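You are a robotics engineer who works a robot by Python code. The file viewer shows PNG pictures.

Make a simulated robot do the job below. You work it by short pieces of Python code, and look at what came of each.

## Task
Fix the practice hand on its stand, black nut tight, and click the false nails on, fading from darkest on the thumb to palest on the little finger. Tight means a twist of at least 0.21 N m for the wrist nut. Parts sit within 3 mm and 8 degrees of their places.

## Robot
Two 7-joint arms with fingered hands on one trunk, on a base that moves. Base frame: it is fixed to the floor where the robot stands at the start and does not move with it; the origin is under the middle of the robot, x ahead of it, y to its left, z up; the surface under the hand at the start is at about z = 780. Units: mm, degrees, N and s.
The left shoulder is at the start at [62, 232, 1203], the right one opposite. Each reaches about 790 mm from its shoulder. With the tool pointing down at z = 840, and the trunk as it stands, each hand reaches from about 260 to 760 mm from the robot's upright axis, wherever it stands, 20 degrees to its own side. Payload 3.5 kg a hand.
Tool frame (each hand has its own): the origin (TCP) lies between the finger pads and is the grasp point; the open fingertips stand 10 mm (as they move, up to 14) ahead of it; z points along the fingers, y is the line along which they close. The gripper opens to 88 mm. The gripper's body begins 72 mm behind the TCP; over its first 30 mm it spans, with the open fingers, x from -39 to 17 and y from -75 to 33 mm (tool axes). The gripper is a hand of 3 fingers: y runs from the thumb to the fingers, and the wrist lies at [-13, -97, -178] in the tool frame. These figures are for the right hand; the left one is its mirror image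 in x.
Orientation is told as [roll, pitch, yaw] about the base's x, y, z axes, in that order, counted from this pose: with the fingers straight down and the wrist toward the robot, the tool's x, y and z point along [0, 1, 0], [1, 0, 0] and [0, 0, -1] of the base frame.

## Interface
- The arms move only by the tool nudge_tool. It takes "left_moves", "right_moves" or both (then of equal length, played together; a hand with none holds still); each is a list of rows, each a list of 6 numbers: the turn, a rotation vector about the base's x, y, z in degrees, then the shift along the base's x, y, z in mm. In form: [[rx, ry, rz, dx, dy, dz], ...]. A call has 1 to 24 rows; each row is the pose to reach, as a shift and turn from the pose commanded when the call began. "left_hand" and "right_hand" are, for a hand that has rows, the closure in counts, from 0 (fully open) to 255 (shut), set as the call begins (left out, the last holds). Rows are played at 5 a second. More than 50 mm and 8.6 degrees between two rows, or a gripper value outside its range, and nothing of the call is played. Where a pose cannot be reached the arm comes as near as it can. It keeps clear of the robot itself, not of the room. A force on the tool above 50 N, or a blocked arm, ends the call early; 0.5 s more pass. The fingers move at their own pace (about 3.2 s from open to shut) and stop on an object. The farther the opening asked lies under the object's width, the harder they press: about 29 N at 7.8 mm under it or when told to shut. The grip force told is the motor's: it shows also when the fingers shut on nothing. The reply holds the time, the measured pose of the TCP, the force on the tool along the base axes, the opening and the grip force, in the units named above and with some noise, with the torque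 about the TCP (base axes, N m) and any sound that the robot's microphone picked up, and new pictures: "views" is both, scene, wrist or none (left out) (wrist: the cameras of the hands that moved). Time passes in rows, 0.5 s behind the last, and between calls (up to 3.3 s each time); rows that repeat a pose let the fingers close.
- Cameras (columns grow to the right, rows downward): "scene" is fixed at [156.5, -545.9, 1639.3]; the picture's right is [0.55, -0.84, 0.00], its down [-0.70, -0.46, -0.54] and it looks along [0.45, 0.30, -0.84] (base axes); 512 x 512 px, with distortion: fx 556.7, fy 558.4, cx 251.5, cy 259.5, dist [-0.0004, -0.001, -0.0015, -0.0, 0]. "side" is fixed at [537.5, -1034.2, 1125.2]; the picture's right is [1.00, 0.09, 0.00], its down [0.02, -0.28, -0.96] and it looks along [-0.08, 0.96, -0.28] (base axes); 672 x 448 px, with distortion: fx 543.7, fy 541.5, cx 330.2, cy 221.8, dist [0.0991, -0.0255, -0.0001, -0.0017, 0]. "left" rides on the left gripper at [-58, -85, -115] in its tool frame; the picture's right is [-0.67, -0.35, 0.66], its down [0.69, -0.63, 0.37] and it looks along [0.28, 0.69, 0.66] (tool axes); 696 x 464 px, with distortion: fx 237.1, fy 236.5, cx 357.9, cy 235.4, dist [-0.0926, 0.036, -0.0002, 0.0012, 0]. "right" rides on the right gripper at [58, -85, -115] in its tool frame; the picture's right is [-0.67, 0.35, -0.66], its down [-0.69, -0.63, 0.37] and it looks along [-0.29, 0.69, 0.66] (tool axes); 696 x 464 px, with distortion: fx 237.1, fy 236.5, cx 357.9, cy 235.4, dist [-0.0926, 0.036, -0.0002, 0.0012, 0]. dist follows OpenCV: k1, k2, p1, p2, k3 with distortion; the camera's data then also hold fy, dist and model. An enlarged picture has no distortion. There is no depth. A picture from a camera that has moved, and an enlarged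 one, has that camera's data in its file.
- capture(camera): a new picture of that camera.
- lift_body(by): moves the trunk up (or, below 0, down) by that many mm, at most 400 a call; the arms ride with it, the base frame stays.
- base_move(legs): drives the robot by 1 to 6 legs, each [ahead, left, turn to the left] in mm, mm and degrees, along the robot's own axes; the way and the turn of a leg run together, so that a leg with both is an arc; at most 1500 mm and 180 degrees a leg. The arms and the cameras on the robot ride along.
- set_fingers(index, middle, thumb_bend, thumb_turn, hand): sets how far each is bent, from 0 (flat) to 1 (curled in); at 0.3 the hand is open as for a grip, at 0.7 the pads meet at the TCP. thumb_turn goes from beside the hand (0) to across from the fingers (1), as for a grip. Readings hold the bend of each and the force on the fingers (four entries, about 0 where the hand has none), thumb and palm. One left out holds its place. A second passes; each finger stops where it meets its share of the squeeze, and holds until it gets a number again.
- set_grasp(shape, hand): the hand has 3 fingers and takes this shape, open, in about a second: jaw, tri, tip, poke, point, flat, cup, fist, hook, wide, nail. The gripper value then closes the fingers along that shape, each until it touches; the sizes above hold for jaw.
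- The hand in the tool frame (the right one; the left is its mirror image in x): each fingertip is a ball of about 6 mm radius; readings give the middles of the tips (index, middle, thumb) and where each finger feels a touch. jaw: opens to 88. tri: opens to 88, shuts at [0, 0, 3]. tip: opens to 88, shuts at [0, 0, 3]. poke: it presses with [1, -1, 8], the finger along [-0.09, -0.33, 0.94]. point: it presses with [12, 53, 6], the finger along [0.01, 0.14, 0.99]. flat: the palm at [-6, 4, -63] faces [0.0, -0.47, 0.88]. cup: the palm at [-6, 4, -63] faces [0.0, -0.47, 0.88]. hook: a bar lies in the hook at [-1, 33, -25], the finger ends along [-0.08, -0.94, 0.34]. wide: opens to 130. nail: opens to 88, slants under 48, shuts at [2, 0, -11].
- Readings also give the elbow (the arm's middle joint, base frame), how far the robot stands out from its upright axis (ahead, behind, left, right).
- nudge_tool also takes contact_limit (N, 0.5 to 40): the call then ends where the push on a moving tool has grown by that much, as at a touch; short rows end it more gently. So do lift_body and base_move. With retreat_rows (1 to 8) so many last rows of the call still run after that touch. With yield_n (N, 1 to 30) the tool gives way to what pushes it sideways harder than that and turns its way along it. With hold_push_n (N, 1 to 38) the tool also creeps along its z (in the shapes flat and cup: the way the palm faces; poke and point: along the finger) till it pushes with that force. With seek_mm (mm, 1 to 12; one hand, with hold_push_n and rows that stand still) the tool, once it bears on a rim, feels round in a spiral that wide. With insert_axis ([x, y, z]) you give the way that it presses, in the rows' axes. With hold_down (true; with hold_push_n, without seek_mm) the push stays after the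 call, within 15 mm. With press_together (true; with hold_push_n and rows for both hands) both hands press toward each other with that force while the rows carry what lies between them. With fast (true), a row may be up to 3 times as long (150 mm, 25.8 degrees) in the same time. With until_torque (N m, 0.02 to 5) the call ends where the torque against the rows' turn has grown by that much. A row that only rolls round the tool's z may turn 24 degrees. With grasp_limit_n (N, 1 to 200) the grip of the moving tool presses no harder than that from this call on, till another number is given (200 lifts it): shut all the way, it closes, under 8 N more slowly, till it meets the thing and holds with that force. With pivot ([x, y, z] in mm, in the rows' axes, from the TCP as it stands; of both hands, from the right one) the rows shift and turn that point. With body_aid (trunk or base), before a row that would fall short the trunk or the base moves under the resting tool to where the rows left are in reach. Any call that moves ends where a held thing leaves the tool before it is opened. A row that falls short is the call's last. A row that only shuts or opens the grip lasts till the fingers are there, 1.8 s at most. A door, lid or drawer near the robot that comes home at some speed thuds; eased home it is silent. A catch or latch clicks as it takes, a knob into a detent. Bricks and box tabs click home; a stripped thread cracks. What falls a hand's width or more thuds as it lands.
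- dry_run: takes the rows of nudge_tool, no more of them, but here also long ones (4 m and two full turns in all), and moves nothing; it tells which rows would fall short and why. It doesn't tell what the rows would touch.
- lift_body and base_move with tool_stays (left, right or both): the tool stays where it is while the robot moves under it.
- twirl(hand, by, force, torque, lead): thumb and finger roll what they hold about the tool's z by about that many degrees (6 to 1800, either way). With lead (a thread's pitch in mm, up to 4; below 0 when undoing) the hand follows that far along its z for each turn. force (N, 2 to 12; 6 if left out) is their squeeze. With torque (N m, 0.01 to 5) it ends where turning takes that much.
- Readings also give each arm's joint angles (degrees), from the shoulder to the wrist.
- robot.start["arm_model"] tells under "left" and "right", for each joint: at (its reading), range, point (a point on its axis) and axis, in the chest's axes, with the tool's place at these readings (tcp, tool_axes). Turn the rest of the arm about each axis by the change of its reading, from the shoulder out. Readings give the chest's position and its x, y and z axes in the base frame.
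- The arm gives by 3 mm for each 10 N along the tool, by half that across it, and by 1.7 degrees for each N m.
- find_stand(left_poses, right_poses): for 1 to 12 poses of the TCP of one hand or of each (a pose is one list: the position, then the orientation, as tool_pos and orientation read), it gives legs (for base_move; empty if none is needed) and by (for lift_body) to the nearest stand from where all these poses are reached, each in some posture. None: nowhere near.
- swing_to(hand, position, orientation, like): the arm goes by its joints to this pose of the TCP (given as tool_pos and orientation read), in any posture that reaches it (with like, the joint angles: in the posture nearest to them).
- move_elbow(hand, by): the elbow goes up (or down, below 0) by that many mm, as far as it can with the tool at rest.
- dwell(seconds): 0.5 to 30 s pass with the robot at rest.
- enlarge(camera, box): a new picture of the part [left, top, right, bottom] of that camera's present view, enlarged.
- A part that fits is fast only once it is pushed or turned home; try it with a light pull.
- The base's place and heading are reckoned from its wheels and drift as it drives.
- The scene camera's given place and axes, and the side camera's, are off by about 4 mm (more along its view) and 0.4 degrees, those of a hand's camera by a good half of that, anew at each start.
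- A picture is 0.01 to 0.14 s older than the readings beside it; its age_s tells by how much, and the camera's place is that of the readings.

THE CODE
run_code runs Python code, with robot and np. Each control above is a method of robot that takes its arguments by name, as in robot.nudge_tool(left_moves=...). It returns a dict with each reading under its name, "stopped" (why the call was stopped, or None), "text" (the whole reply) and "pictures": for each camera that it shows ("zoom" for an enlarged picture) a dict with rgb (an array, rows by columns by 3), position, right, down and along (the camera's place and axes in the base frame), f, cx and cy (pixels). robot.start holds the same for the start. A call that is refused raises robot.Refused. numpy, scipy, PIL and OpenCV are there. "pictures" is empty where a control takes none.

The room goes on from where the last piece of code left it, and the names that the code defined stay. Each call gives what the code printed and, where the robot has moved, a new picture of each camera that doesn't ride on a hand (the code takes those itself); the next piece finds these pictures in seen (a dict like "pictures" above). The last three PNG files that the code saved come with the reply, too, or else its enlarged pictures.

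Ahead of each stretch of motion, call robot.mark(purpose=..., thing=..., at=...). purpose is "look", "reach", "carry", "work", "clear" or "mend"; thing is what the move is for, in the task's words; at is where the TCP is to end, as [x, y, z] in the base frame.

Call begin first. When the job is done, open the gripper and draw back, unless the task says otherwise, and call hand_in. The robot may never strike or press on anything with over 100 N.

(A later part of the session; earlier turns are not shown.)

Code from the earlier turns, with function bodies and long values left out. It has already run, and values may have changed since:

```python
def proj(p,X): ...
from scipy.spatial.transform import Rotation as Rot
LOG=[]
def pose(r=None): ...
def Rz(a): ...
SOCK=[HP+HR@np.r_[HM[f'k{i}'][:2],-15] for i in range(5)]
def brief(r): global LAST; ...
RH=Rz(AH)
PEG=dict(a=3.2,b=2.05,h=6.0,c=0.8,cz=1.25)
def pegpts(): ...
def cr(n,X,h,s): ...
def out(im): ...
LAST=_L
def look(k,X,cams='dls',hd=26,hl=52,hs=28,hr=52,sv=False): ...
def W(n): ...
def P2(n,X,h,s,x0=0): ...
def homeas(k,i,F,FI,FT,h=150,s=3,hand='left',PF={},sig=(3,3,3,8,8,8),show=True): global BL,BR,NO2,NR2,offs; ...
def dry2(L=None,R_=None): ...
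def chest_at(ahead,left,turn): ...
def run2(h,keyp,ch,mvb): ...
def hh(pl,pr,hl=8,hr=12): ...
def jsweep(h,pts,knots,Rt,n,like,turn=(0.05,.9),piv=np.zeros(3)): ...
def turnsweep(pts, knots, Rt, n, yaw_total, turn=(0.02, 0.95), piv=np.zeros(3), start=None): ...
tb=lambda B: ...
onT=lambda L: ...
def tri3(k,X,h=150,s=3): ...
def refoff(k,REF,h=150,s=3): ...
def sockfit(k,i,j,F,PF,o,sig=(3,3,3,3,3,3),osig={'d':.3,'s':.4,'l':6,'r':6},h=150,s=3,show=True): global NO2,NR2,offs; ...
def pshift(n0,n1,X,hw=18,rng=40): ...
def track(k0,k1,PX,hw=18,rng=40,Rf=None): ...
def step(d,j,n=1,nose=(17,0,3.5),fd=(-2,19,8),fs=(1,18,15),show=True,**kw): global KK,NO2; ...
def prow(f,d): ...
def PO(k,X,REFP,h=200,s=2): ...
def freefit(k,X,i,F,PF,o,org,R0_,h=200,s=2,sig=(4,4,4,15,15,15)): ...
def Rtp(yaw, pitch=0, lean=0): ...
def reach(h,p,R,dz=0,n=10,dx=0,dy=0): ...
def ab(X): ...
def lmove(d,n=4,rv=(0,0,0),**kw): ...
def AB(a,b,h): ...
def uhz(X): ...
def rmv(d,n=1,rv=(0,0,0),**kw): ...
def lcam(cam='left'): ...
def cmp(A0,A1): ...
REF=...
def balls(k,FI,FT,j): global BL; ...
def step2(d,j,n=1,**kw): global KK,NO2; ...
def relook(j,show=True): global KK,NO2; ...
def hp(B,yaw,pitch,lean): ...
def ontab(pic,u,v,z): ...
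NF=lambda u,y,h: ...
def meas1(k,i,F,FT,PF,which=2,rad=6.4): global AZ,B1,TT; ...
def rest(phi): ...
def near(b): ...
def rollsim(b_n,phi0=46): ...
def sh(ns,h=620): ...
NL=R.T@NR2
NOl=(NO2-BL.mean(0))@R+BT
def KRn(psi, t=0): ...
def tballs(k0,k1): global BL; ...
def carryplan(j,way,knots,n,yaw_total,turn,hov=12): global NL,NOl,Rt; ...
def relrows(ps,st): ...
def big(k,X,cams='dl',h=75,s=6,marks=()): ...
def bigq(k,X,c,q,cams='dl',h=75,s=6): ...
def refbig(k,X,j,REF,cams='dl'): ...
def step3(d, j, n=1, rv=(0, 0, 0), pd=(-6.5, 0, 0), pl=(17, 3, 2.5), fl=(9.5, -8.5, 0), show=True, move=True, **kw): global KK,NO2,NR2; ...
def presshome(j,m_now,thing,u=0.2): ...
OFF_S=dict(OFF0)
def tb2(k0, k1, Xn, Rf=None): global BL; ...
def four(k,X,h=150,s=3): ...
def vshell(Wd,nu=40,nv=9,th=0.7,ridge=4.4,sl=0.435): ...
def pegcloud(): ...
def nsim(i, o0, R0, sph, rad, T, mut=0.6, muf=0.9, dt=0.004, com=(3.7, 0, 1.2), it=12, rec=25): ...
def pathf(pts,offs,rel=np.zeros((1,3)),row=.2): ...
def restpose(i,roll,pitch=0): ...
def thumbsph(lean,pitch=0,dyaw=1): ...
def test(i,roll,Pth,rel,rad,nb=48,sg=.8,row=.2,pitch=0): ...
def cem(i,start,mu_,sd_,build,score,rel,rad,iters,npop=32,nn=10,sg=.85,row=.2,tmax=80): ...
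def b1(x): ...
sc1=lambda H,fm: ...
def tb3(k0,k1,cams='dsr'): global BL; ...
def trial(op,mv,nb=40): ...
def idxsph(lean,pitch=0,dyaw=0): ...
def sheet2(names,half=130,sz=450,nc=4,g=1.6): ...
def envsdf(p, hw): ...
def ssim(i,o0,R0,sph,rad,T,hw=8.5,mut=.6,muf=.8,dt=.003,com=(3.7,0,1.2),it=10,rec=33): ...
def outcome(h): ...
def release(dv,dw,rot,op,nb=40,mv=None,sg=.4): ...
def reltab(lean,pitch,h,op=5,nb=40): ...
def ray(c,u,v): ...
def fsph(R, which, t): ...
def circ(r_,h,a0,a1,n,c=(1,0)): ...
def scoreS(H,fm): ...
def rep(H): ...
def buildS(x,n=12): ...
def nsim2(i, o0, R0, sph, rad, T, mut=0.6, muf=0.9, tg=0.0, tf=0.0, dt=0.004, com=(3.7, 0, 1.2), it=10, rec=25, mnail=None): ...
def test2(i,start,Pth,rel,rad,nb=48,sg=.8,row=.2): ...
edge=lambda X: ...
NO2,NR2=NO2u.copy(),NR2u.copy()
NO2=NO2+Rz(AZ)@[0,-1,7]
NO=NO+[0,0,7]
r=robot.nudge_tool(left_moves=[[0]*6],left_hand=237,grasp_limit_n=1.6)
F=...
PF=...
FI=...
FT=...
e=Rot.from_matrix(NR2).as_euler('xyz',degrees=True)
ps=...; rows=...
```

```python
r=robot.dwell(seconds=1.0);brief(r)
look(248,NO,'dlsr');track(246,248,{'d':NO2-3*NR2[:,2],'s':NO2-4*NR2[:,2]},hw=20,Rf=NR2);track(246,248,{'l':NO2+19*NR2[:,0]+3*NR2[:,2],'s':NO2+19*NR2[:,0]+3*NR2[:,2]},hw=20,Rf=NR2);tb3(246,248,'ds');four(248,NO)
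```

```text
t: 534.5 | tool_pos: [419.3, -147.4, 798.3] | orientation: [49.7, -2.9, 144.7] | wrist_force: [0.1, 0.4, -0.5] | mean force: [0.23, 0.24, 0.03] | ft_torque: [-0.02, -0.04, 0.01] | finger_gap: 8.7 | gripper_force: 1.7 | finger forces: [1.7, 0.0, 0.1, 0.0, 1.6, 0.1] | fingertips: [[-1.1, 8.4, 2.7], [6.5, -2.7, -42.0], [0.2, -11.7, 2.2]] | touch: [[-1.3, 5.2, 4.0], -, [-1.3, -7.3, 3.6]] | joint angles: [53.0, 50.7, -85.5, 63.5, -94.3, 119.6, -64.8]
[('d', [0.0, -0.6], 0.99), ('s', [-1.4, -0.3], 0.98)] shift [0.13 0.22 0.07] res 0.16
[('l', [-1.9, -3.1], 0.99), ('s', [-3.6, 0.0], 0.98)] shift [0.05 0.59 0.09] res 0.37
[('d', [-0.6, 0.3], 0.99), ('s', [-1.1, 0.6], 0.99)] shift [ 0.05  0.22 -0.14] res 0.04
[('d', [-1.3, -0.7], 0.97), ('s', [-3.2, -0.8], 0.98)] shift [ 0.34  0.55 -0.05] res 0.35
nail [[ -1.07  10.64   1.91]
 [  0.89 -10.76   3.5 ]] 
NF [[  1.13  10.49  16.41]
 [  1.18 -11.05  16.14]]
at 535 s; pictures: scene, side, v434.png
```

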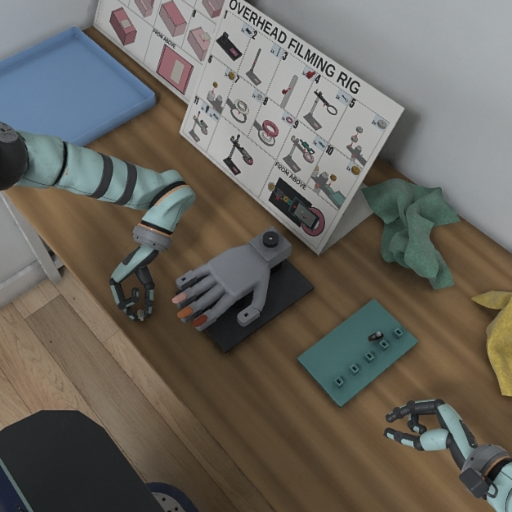

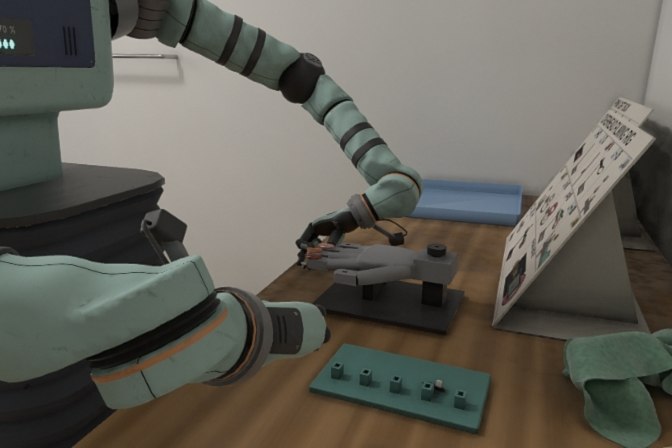

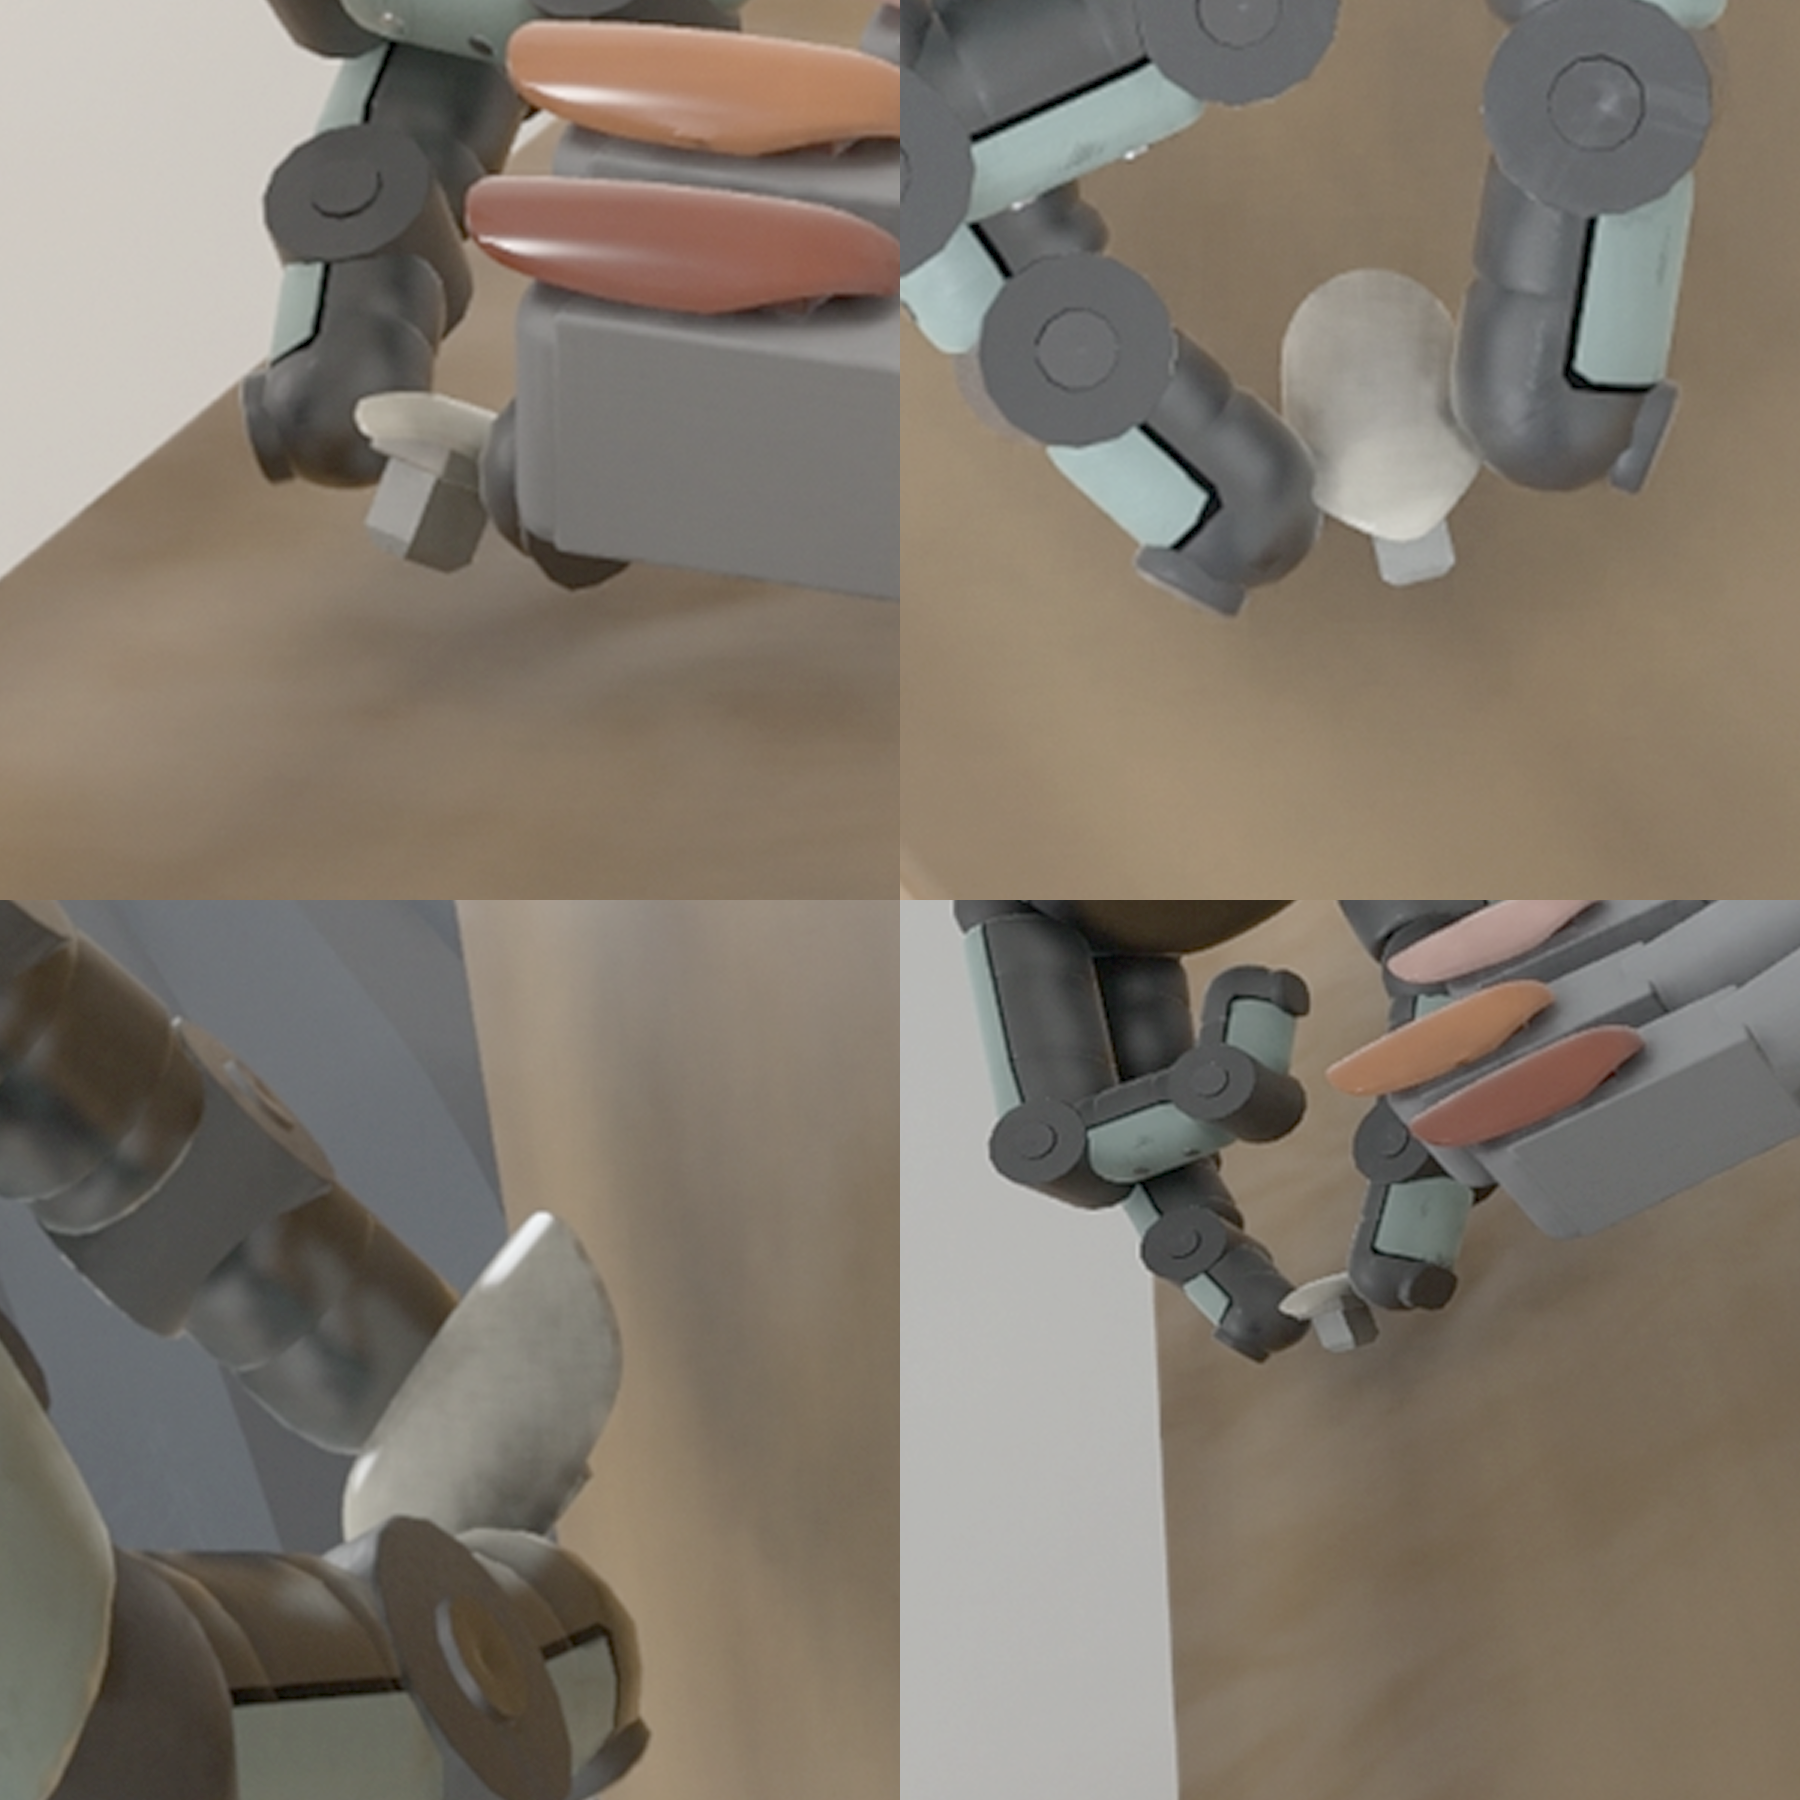

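```python
robot.mark(purpose='carry',thing='white false nail',at=ps[-1][0].round(1).tolist())
r=robot.nudge_tool(left_moves=rows);brief(r);print(r['chest position'],r['left_elbow'])
p,R=pose(LAST);NO2=p+R@NOl;NR2=R@NL;OFF0=dict(OFF_S);NO=SOCK[4]+RH@[3,0,7];print((NO2-SOCK[4])@RH)
look(249,NO,'dlsr',hd=24,hs=28,hl=60); four(249,NO)
```

```text
t: 538.8 | tool_pos: [493.1, -186.8, 864.4] | orientation: [22.6, 1.7, -102.2] | wrist_force: [-0.3, 0.7, 0.4] | ft_torque: [0.01, 0.01, 0.02] | finger_gap: 8.7 | gripper_force: 1.4 | finger forces: [1.6, 0.1, 0.0, 0.0, 1.5, 0.1] | fingertips: [[-1.1, 8.4, 2.7], [6.5, -2.7, -42.0], [0.2, -11.7, 2.2]] | touch: [[-0.7, 4.7, 3.6], -, [-0.4, -6.7, 4.2]] | joint angles: [36.7, 76.9, -62.7, 114.7, -105.6, 30.5, 115.5]
[30.2, -318.6, 1222.2] [319.8, 135.1, 1163.1]
[-0.19 -0.58 13.13]
at 539 s; pictures: scene, side, v435.png
```

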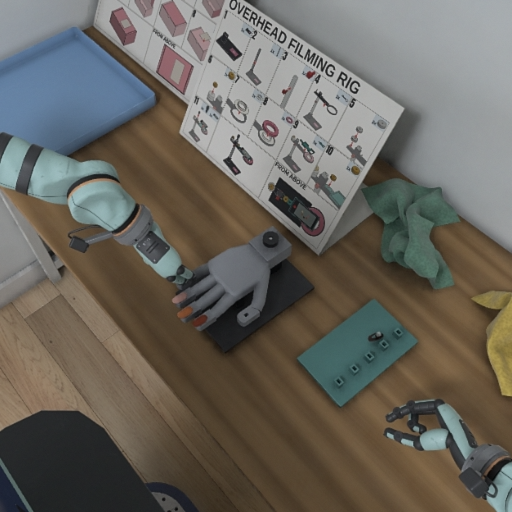

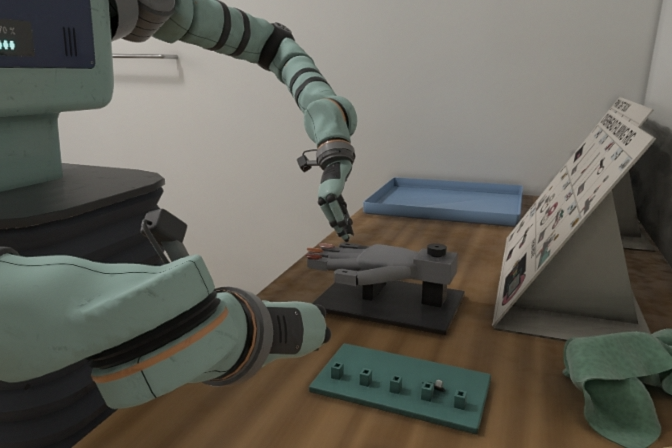

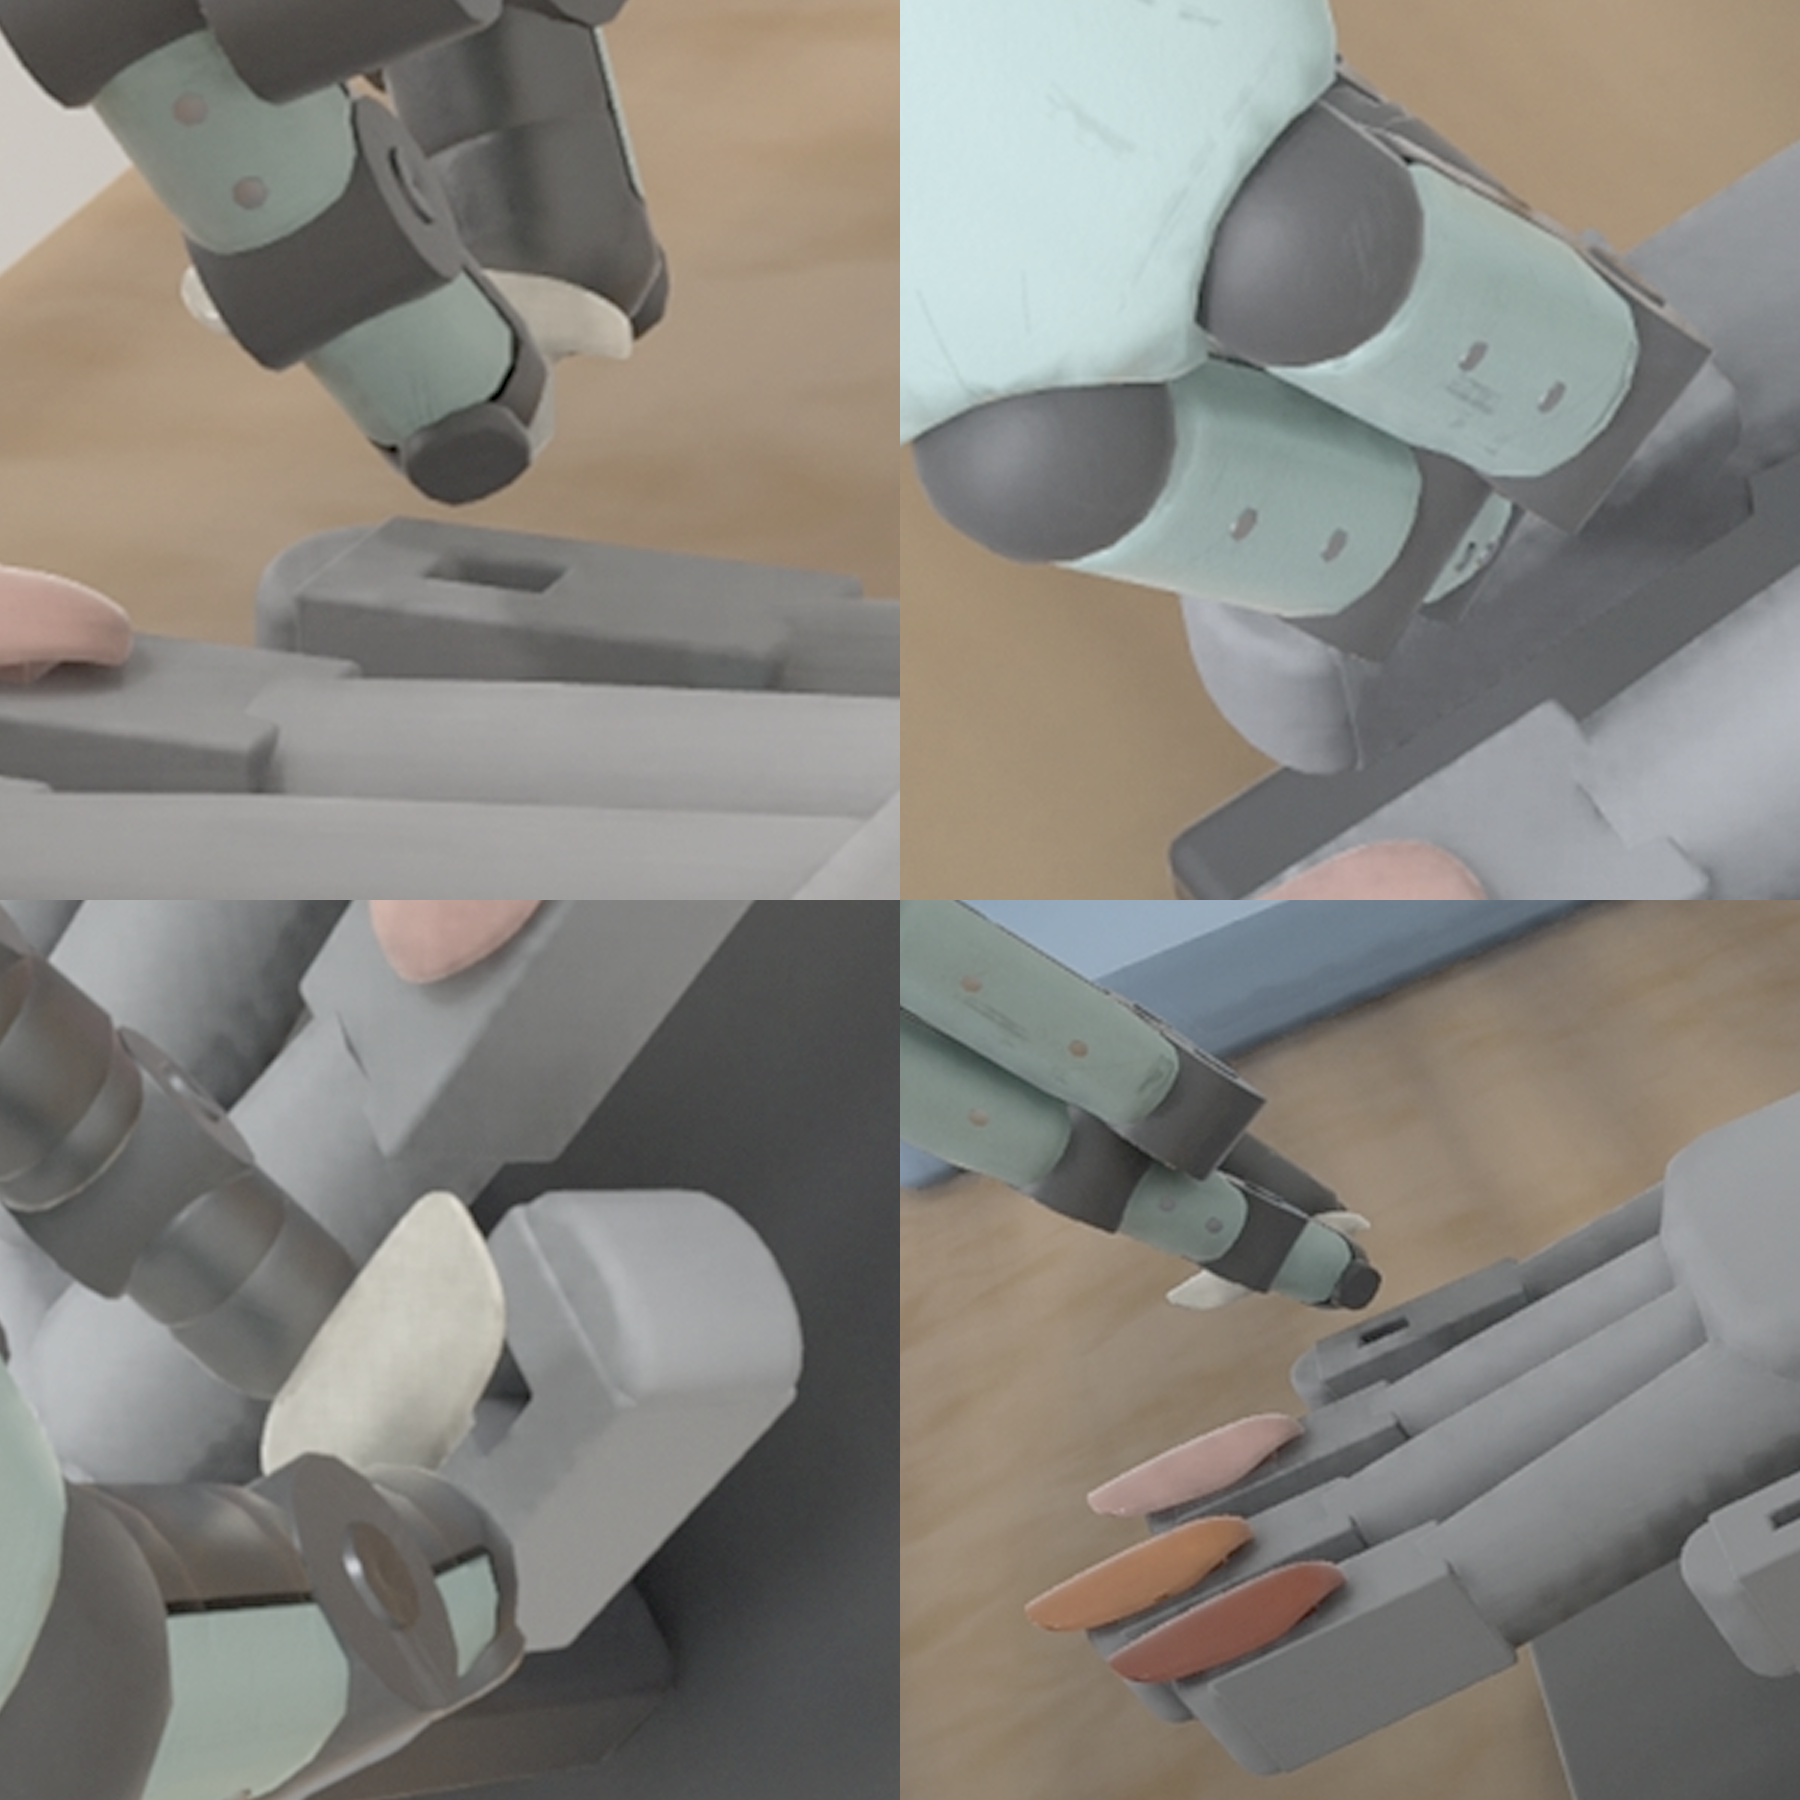

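```python
XB=SOCK[4]+RH@[0,0,5]; big(249,XB,'dl',75,6)
try: print(REF)
except Exception as e: print(e)
out(np.hstack([cr('r249_n',SOCK[4]+RH@[3,0,7],50,9),cr('d249_n',NO2+RH@[5,0,0],90,5)]))
```

```text
{'d': [((452, 623), 2, (3.6, 2.5)), ((488, 596), 2, (3.6, -2.5)), ((606, 613), 2, (-3.6, -2.5)), ((572, 642), 2, (-3.6, 2.5))], 's': [((1365, 488), 2, (3.6, -2.5)), ((1412, 543), 2, (3.6, 2.5)), ((1508, 477), 2, (-3.6, 2.5)), ((1462, 420), 2, (-3.6, -2.5))], 'l': [((513, 1318), 2, (3.6, -2.5))]}
at 539 s; pictures: v436.png, v437.png
```

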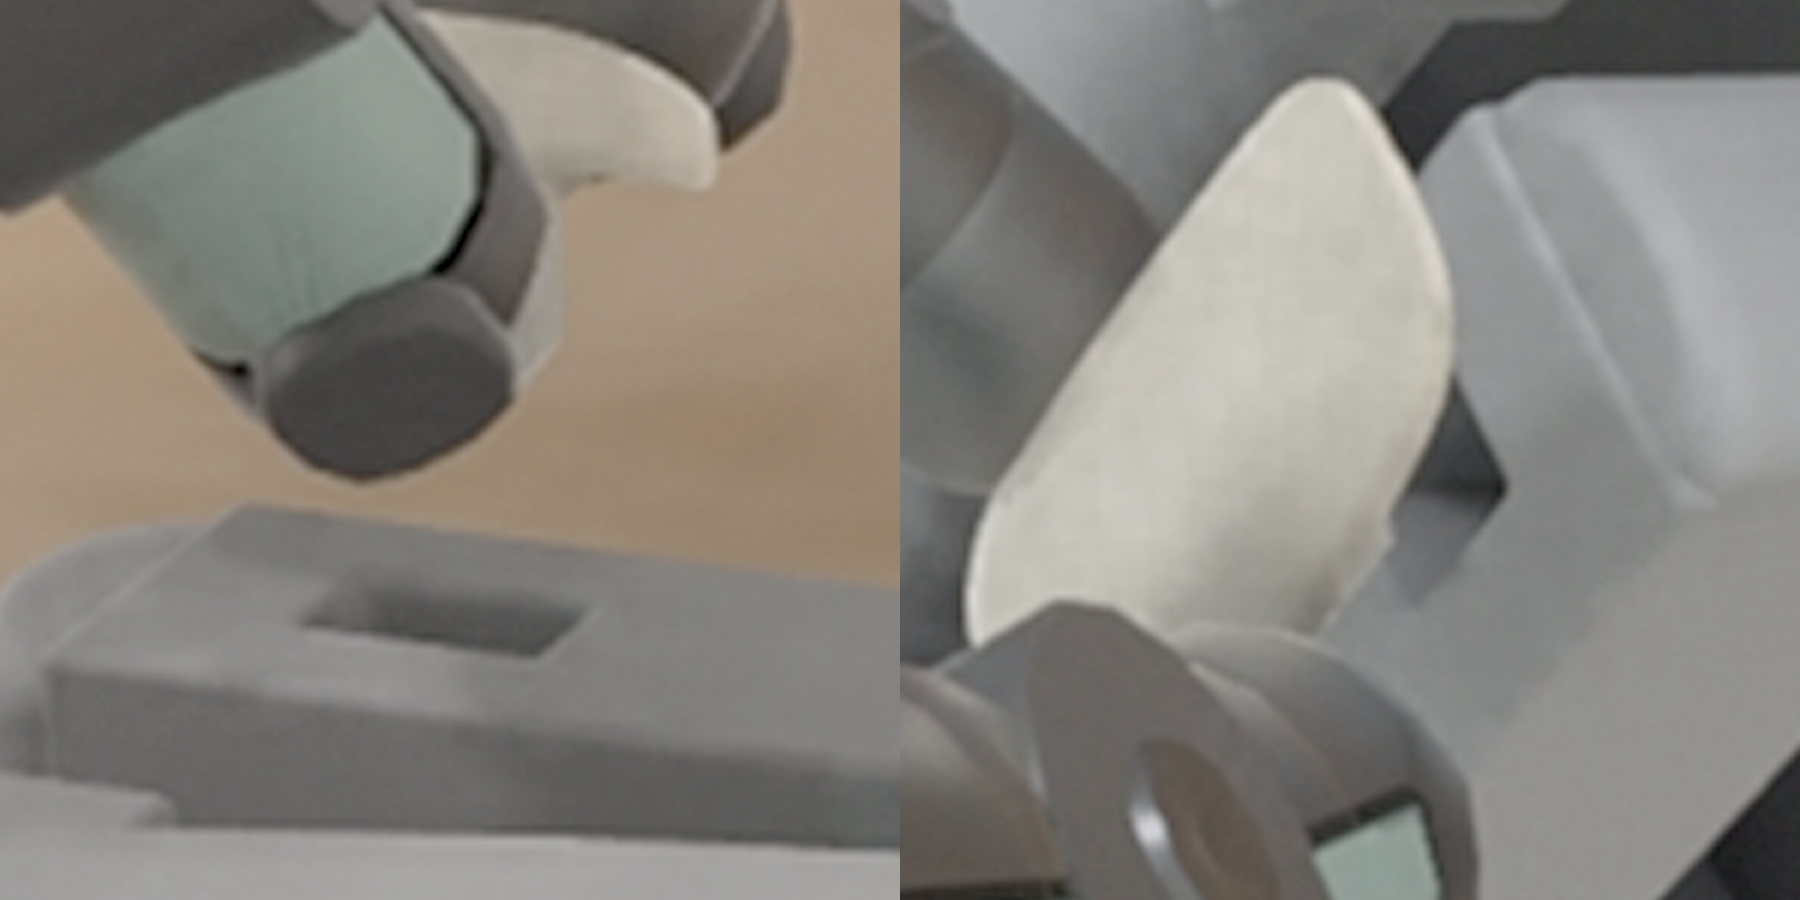

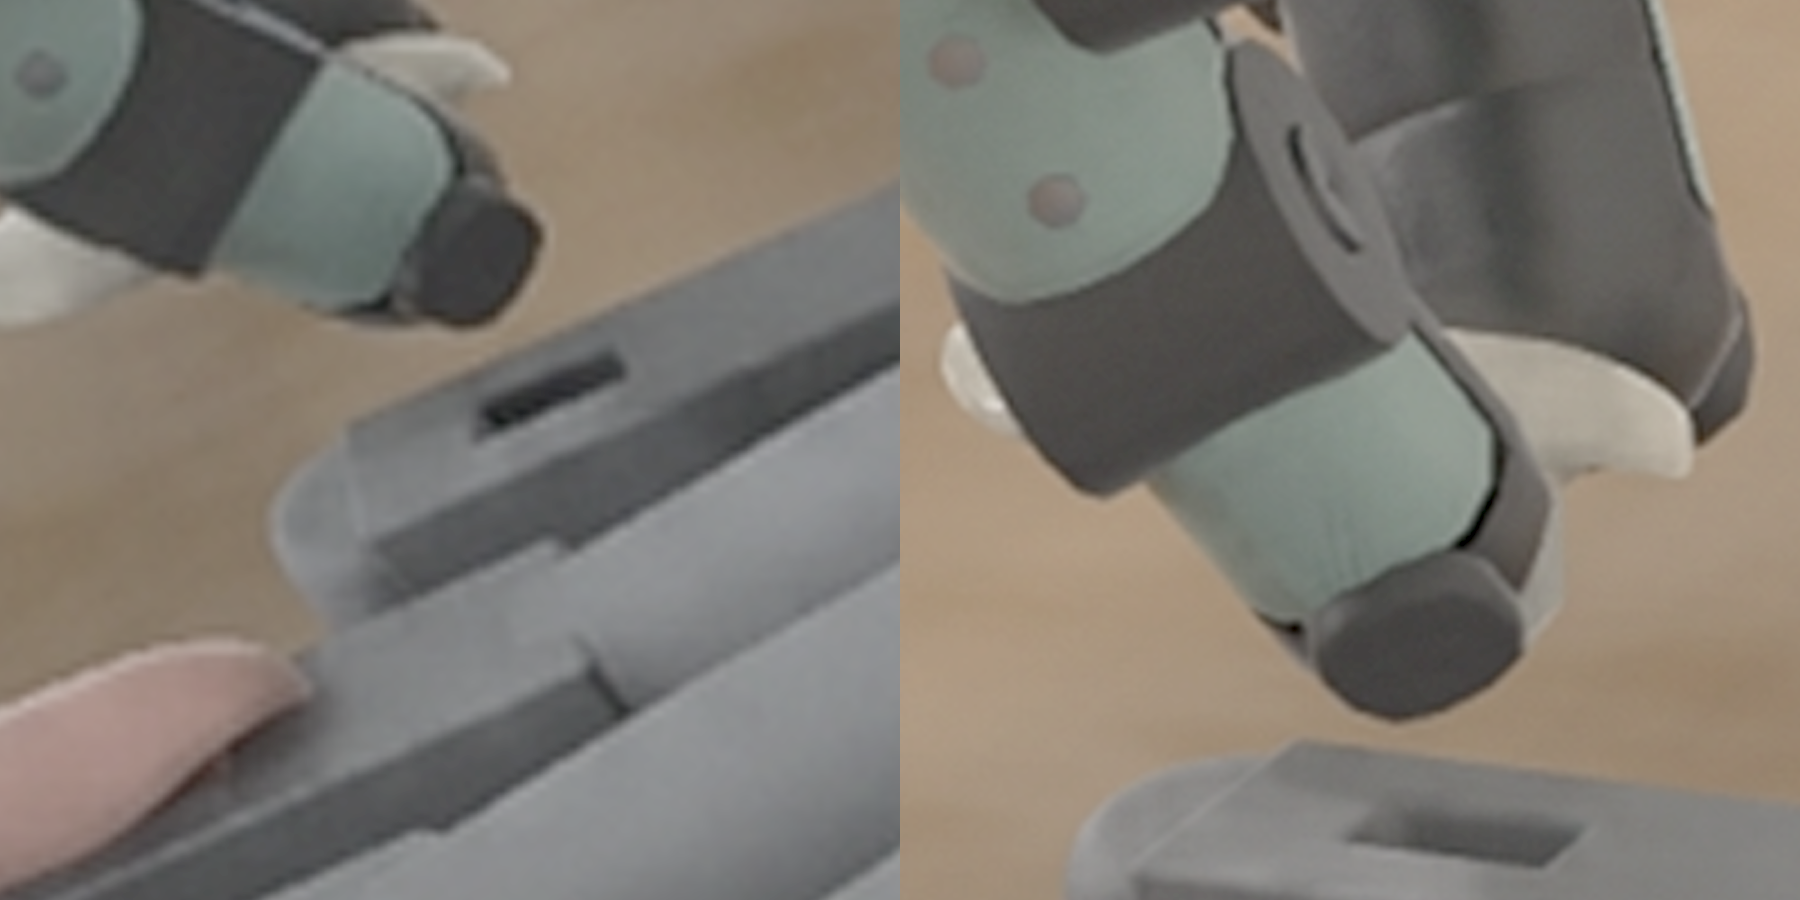

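```python
o=refbig(249,XB,4,{'d':[((298,628),(3.6,2.5)),((540,659),(-3.6,2.5)),((602,603),(-3.6,-2.5)),((360,573),(3.6,-2.5))],'l':[((1508,487),(3.6,-2.5)),((1420,606),(-3.6,-2.5))]})
q=P2('r249_n',SOCK[4]+RH@[3,0,7],50,9)(np.array([(472,442),(628,375),(612,348),(460,412)],float));d=q-proj(W('r249_n'),SOCK[4]+np.array([[3.6,2.5,0],[-3.6,2.5,0],[-3.6,-2.5,0],[3.6,-2.5,0]])@RH.T);o['r']=d.mean(0);print(d.mean(0),d.std(0))
F={'d':[(485,270),(540,275),(590,289),(625,311),(633,340),(625,359),(186,268),(181,290),(192,316),(218,329)],
'l':[(435,1191),(415,1200),(370,1260),(310,1342),(272,1398),(261,1440),(265,1470),(460,1205),(490,1262),(504,1315),(495,1365),(473,1408)],
'r':[(1325,1213),(1345,1211),(1362,1216),(1370,1226),(1167,1298),(1185,1280),(1178,1305),(1205,1308),(1235,1299)]}
PF={'d':[(553,405),(553,436),(540,452)],'l':[(474,1422),(458,1442),(443,1461)]}
NO2s,NR2s=NO2.copy(),NR2.copy()
sockfit(249,1,4,F,PF,o,sig=(3,3,3,6,6,6))
print('in-hand change',np.degrees(Rot.from_matrix(NR2s.T@NR2).as_rotvec()))
```

```text
d [0.52 0.88] [1.03 0.49]
l [-7.66  6.63] [1.87 1.34]
[ -6.4  -16.33] [0.47 0.45]
nail [ 2.05 -3.   -1.16  0.69  0.29  3.97] peg tip [ 2.01 -2.93 -7.16] cost 24.9 {'d249_n': [0.5, 0.9], 'l249_n': [-11.3, 5.9], 'r249_n': [-6.8, -17.4]}
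IN SOCKET origin [ 1.86 -3.56 11.95] peg tip [ 1.8  -3.46  5.95] rpy [1.02 0.56 4.16]
TCP [ 2.25 -1.74 20.07] nail in tool [-2.62 -1.54  7.76]
in-hand change [0.68 0.31 3.97]
at 539 s; pictures: v438.png
```

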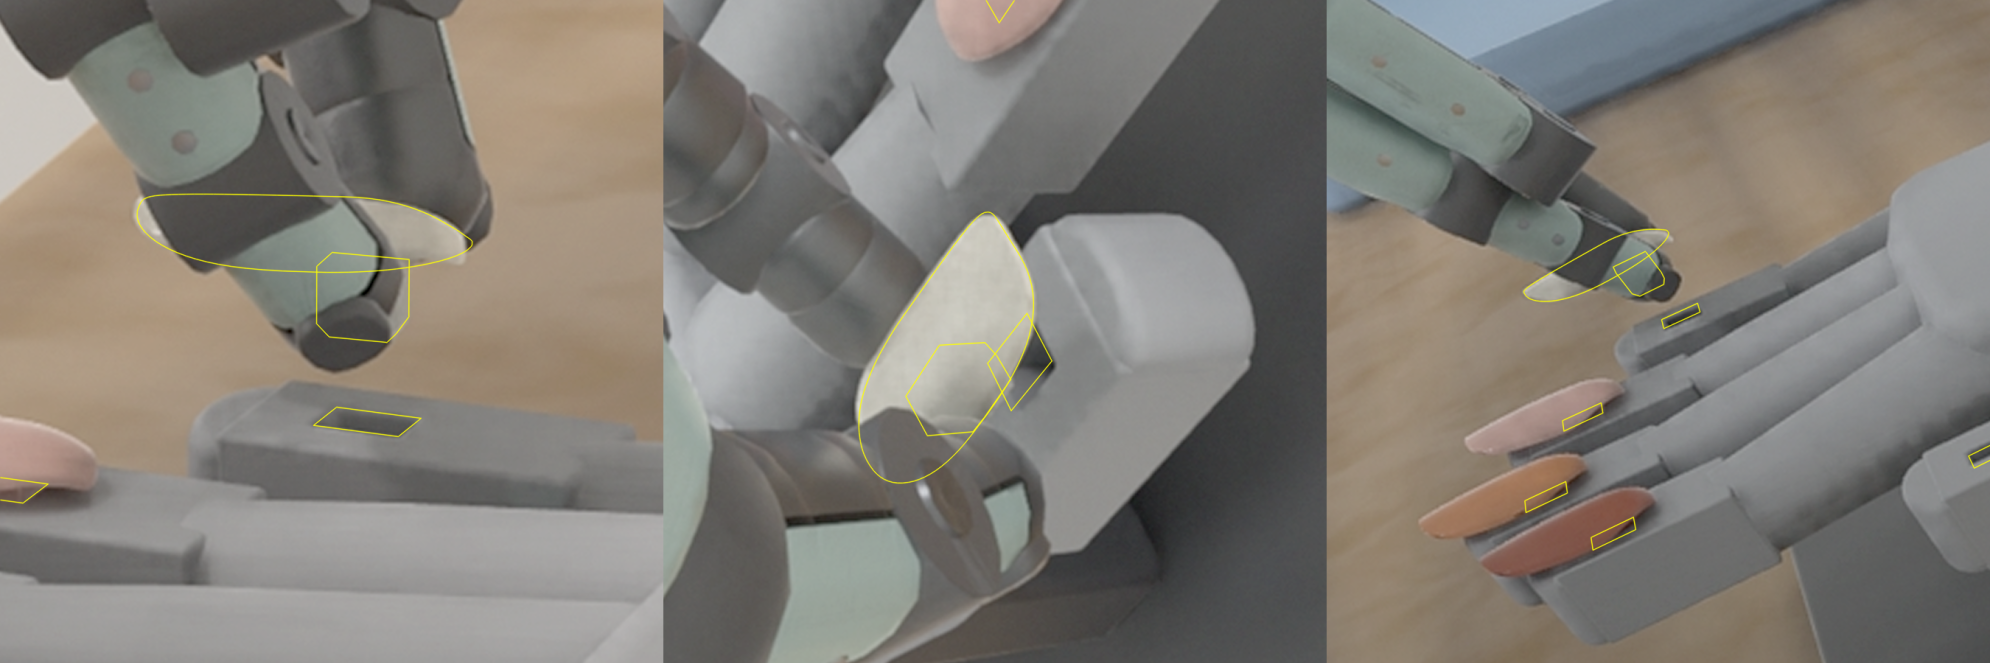

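```python
NO2,NR2=NO2s.copy(),NR2s@Rz(2)
sockfit(249,1,4,F,PF,o,sig=(3,3,3,3,3,3),osig={'d':.3,'s':.4,'l':1,'r':.5},show=False)
print(PEG)
for nm,c,q in (('l front -','l',(1678,503)),('l front +','l',(1484,140)),('d front +','d',(45,660)),('d front -','d',(243,503))):
    n=f'{c}249_n';uv=bigq(249,XB,c,[q])[0]-o[c];o_,d_=ray(W(n),*uv);print(nm,(o_+d_*(SOCK[4][2]-o_[2])/d_[2]-SOCK[4])@RH)
```

```text
nail [ 1.71 -2.46 -0.91  0.54  0.23  1.4 ] peg tip [ 1.69 -2.4  -6.91] cost 26.2 {'d249_n': [0.5, 1.0], 'l249_n': [-8.0, 6.9], 'r249_n': [-6.5, -16.7]}
IN SOCKET origin [ 1.61 -2.96 12.2 ] peg tip [ 1.55 -2.87  6.21] rpy [0.88 0.51 3.6 ]
TCP [ 2.25 -1.74 20.07] nail in tool [-2.34 -0.93  7.57]
{'a': 3.2, 'b': 2.05, 'h': 6.0, 'c': 0.8, 'cz': 1.25}
l front - [ 9.05 -7.35  0.  ]
l front + [9.16 6.46 0.  ]
d front + [9.42 8.26 0.  ]
d front - [ 9.55 -7.63  0.  ]
at 539 s; pictures: none, as the robot has not moved
```

```python
KK=249
step3((-1.5,2.6,-1.0),4,n=3,rv=(-.6,-.3,-3.0),pd=(-6.5,0,2.5));print(LAST['chest position'])
```

```text
t: 539.7 | tool_pos: [492.6, -189.8, 862.5] | orientation: [22.0, 2.6, -105.4] | wrist_force: [-0.5, -0.1, -0.3] | ft_torque: [0.01, 0.0, 0.01] | finger_gap: 8.7 | gripper_force: 1.3 | finger forces: [1.7, 0.0, 0.0, 0.0, 1.5, 0.0] | fingertips: [[-1.1, 8.4, 2.7], [6.5, -2.7, -42.0], [0.2, -11.7, 2.2]] | touch: [[-0.6, 5.0, 4.2], -, [-0.3, -6.7, 3.6]] | joint angles: [38.4, 75.9, -63.7, 113.5, -102.6, 33.1, 109.6]
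k 250 q 0.98 0.88 0.96 res 1.36 shift [-0.73  1.72 -1.67] origin [ 0.89 -1.24 10.53] tip [ 0.86 -1.22  4.53]
[30.2, -318.6, 1222.2]
at 540 s; pictures: scene, side, v439.png
```

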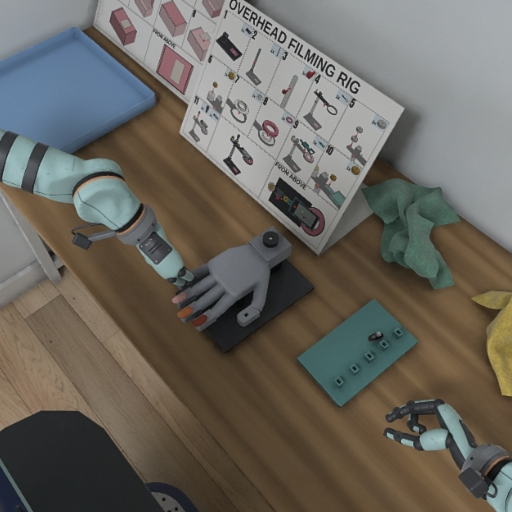

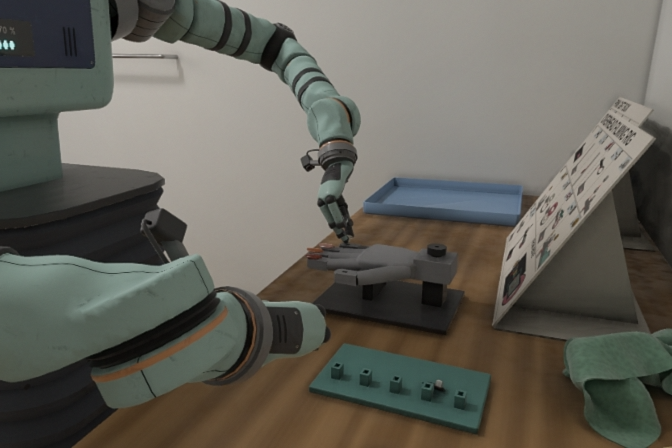

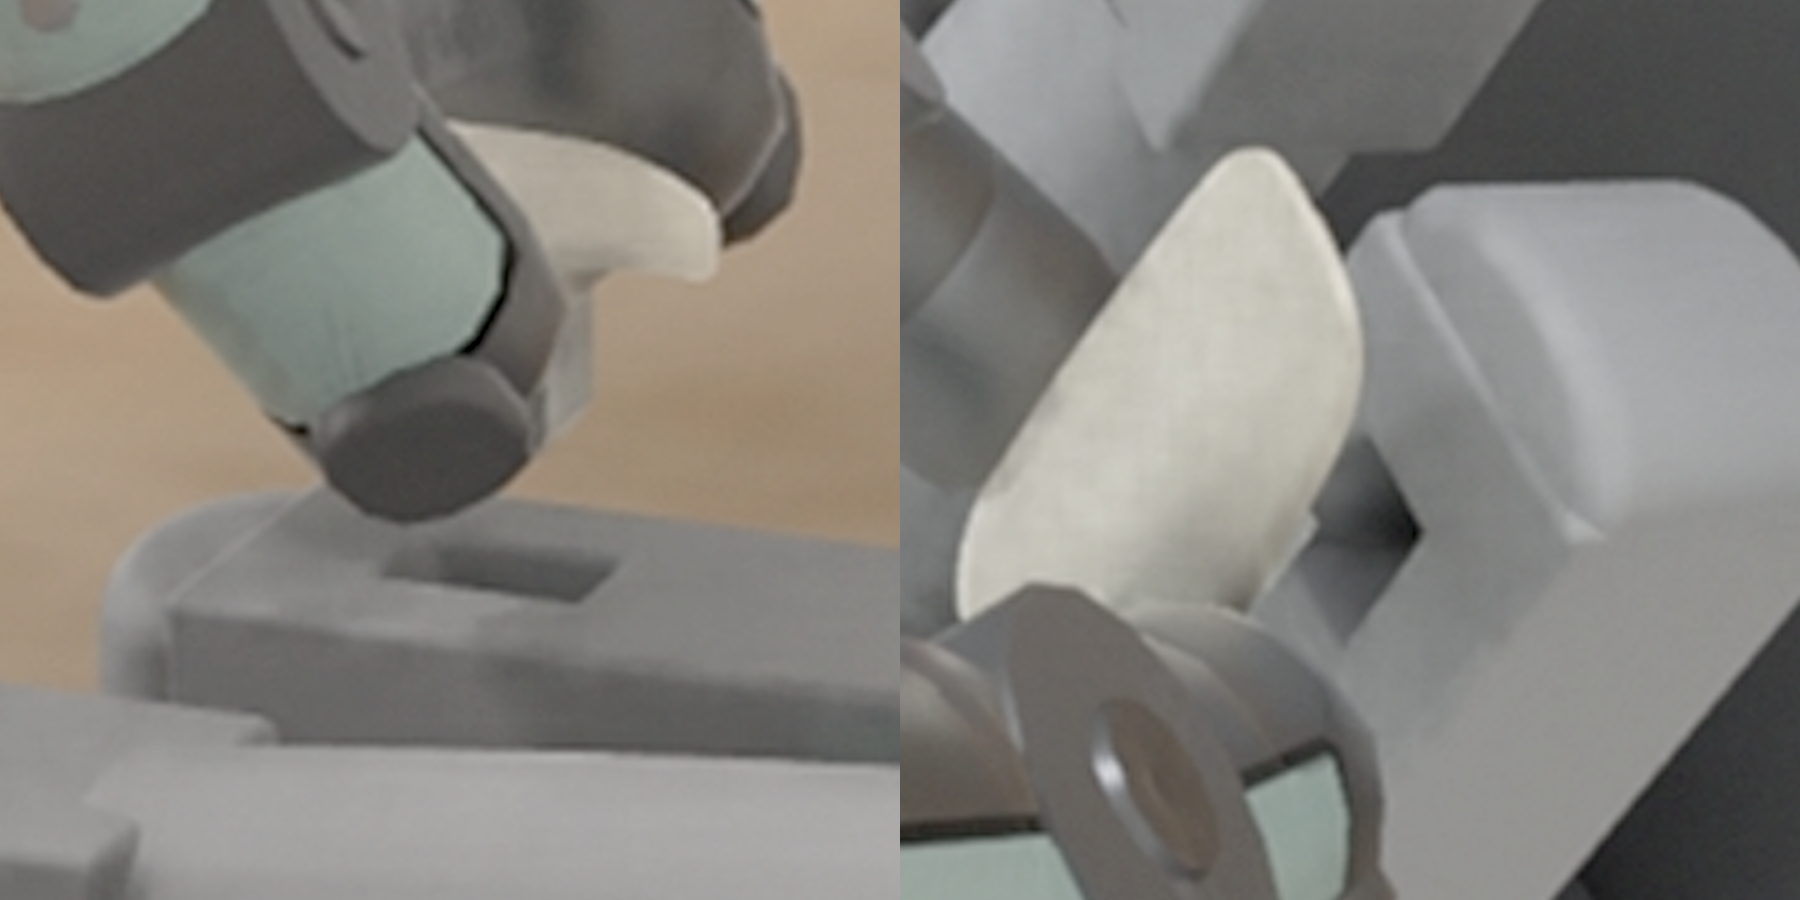

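```python
def pegtri(k,j,PC,SC,X=None,h=90,s=5):
    # PC: cam -> [(pixel, point in nail)], SC: cam -> [(pixel, socket corner)]
    global NO2
    X=SOCK[j]+RH@[2,0,4] if X is None else X
    of={c:np.mean([bigq(k,X,c,[q],'dl',h,s)[0]-proj(W(f'{c}{k}_n'),SOCK[j]+RH@[*a,0])[0] for q,a in L],0) for c,L in SC.items()}
    f=lambda x:np.concatenate([bigq(k,X,c,[q],'dl',h,s)[0]-of[c]-proj(W(f'{c}{k}_n'),x+NR2@a)[0] for c,L in PC.items() for q,a in L])
    from scipy.optimize import least_squares
    r_=least_squares(f,NO2);NO2=r_.x;print(of,'res',np.abs(r_.fun).max().round(2),'tip',(NO2-6*NR2[:,2]-SOCK[j])@RH)
pegtri(250,4,{'d':[((593,398),(-3.2,-2.05,-4.75))],'l':[((1318,521),(3.2,-2.05,-4.75))]},{'d':[((380,577),(3.6,2.5)),((580,603),(-3.6,2.5)),((629,555),(-3.6,-2.5))],'l':[((1423,530),(3.6,-2.5)),((1346,645),(-3.6,-2.5)),((1368,434),(3.6,2.5))]})
look(250,NO,'r');four(250,NO)
```

```text
{'d': array([0.82, 0.7 ]), 'l': array([-11.12,  12.04])} res 0.57 tip [ 1.02 -0.33  4.48]
at 540 s; pictures: v440.png
```

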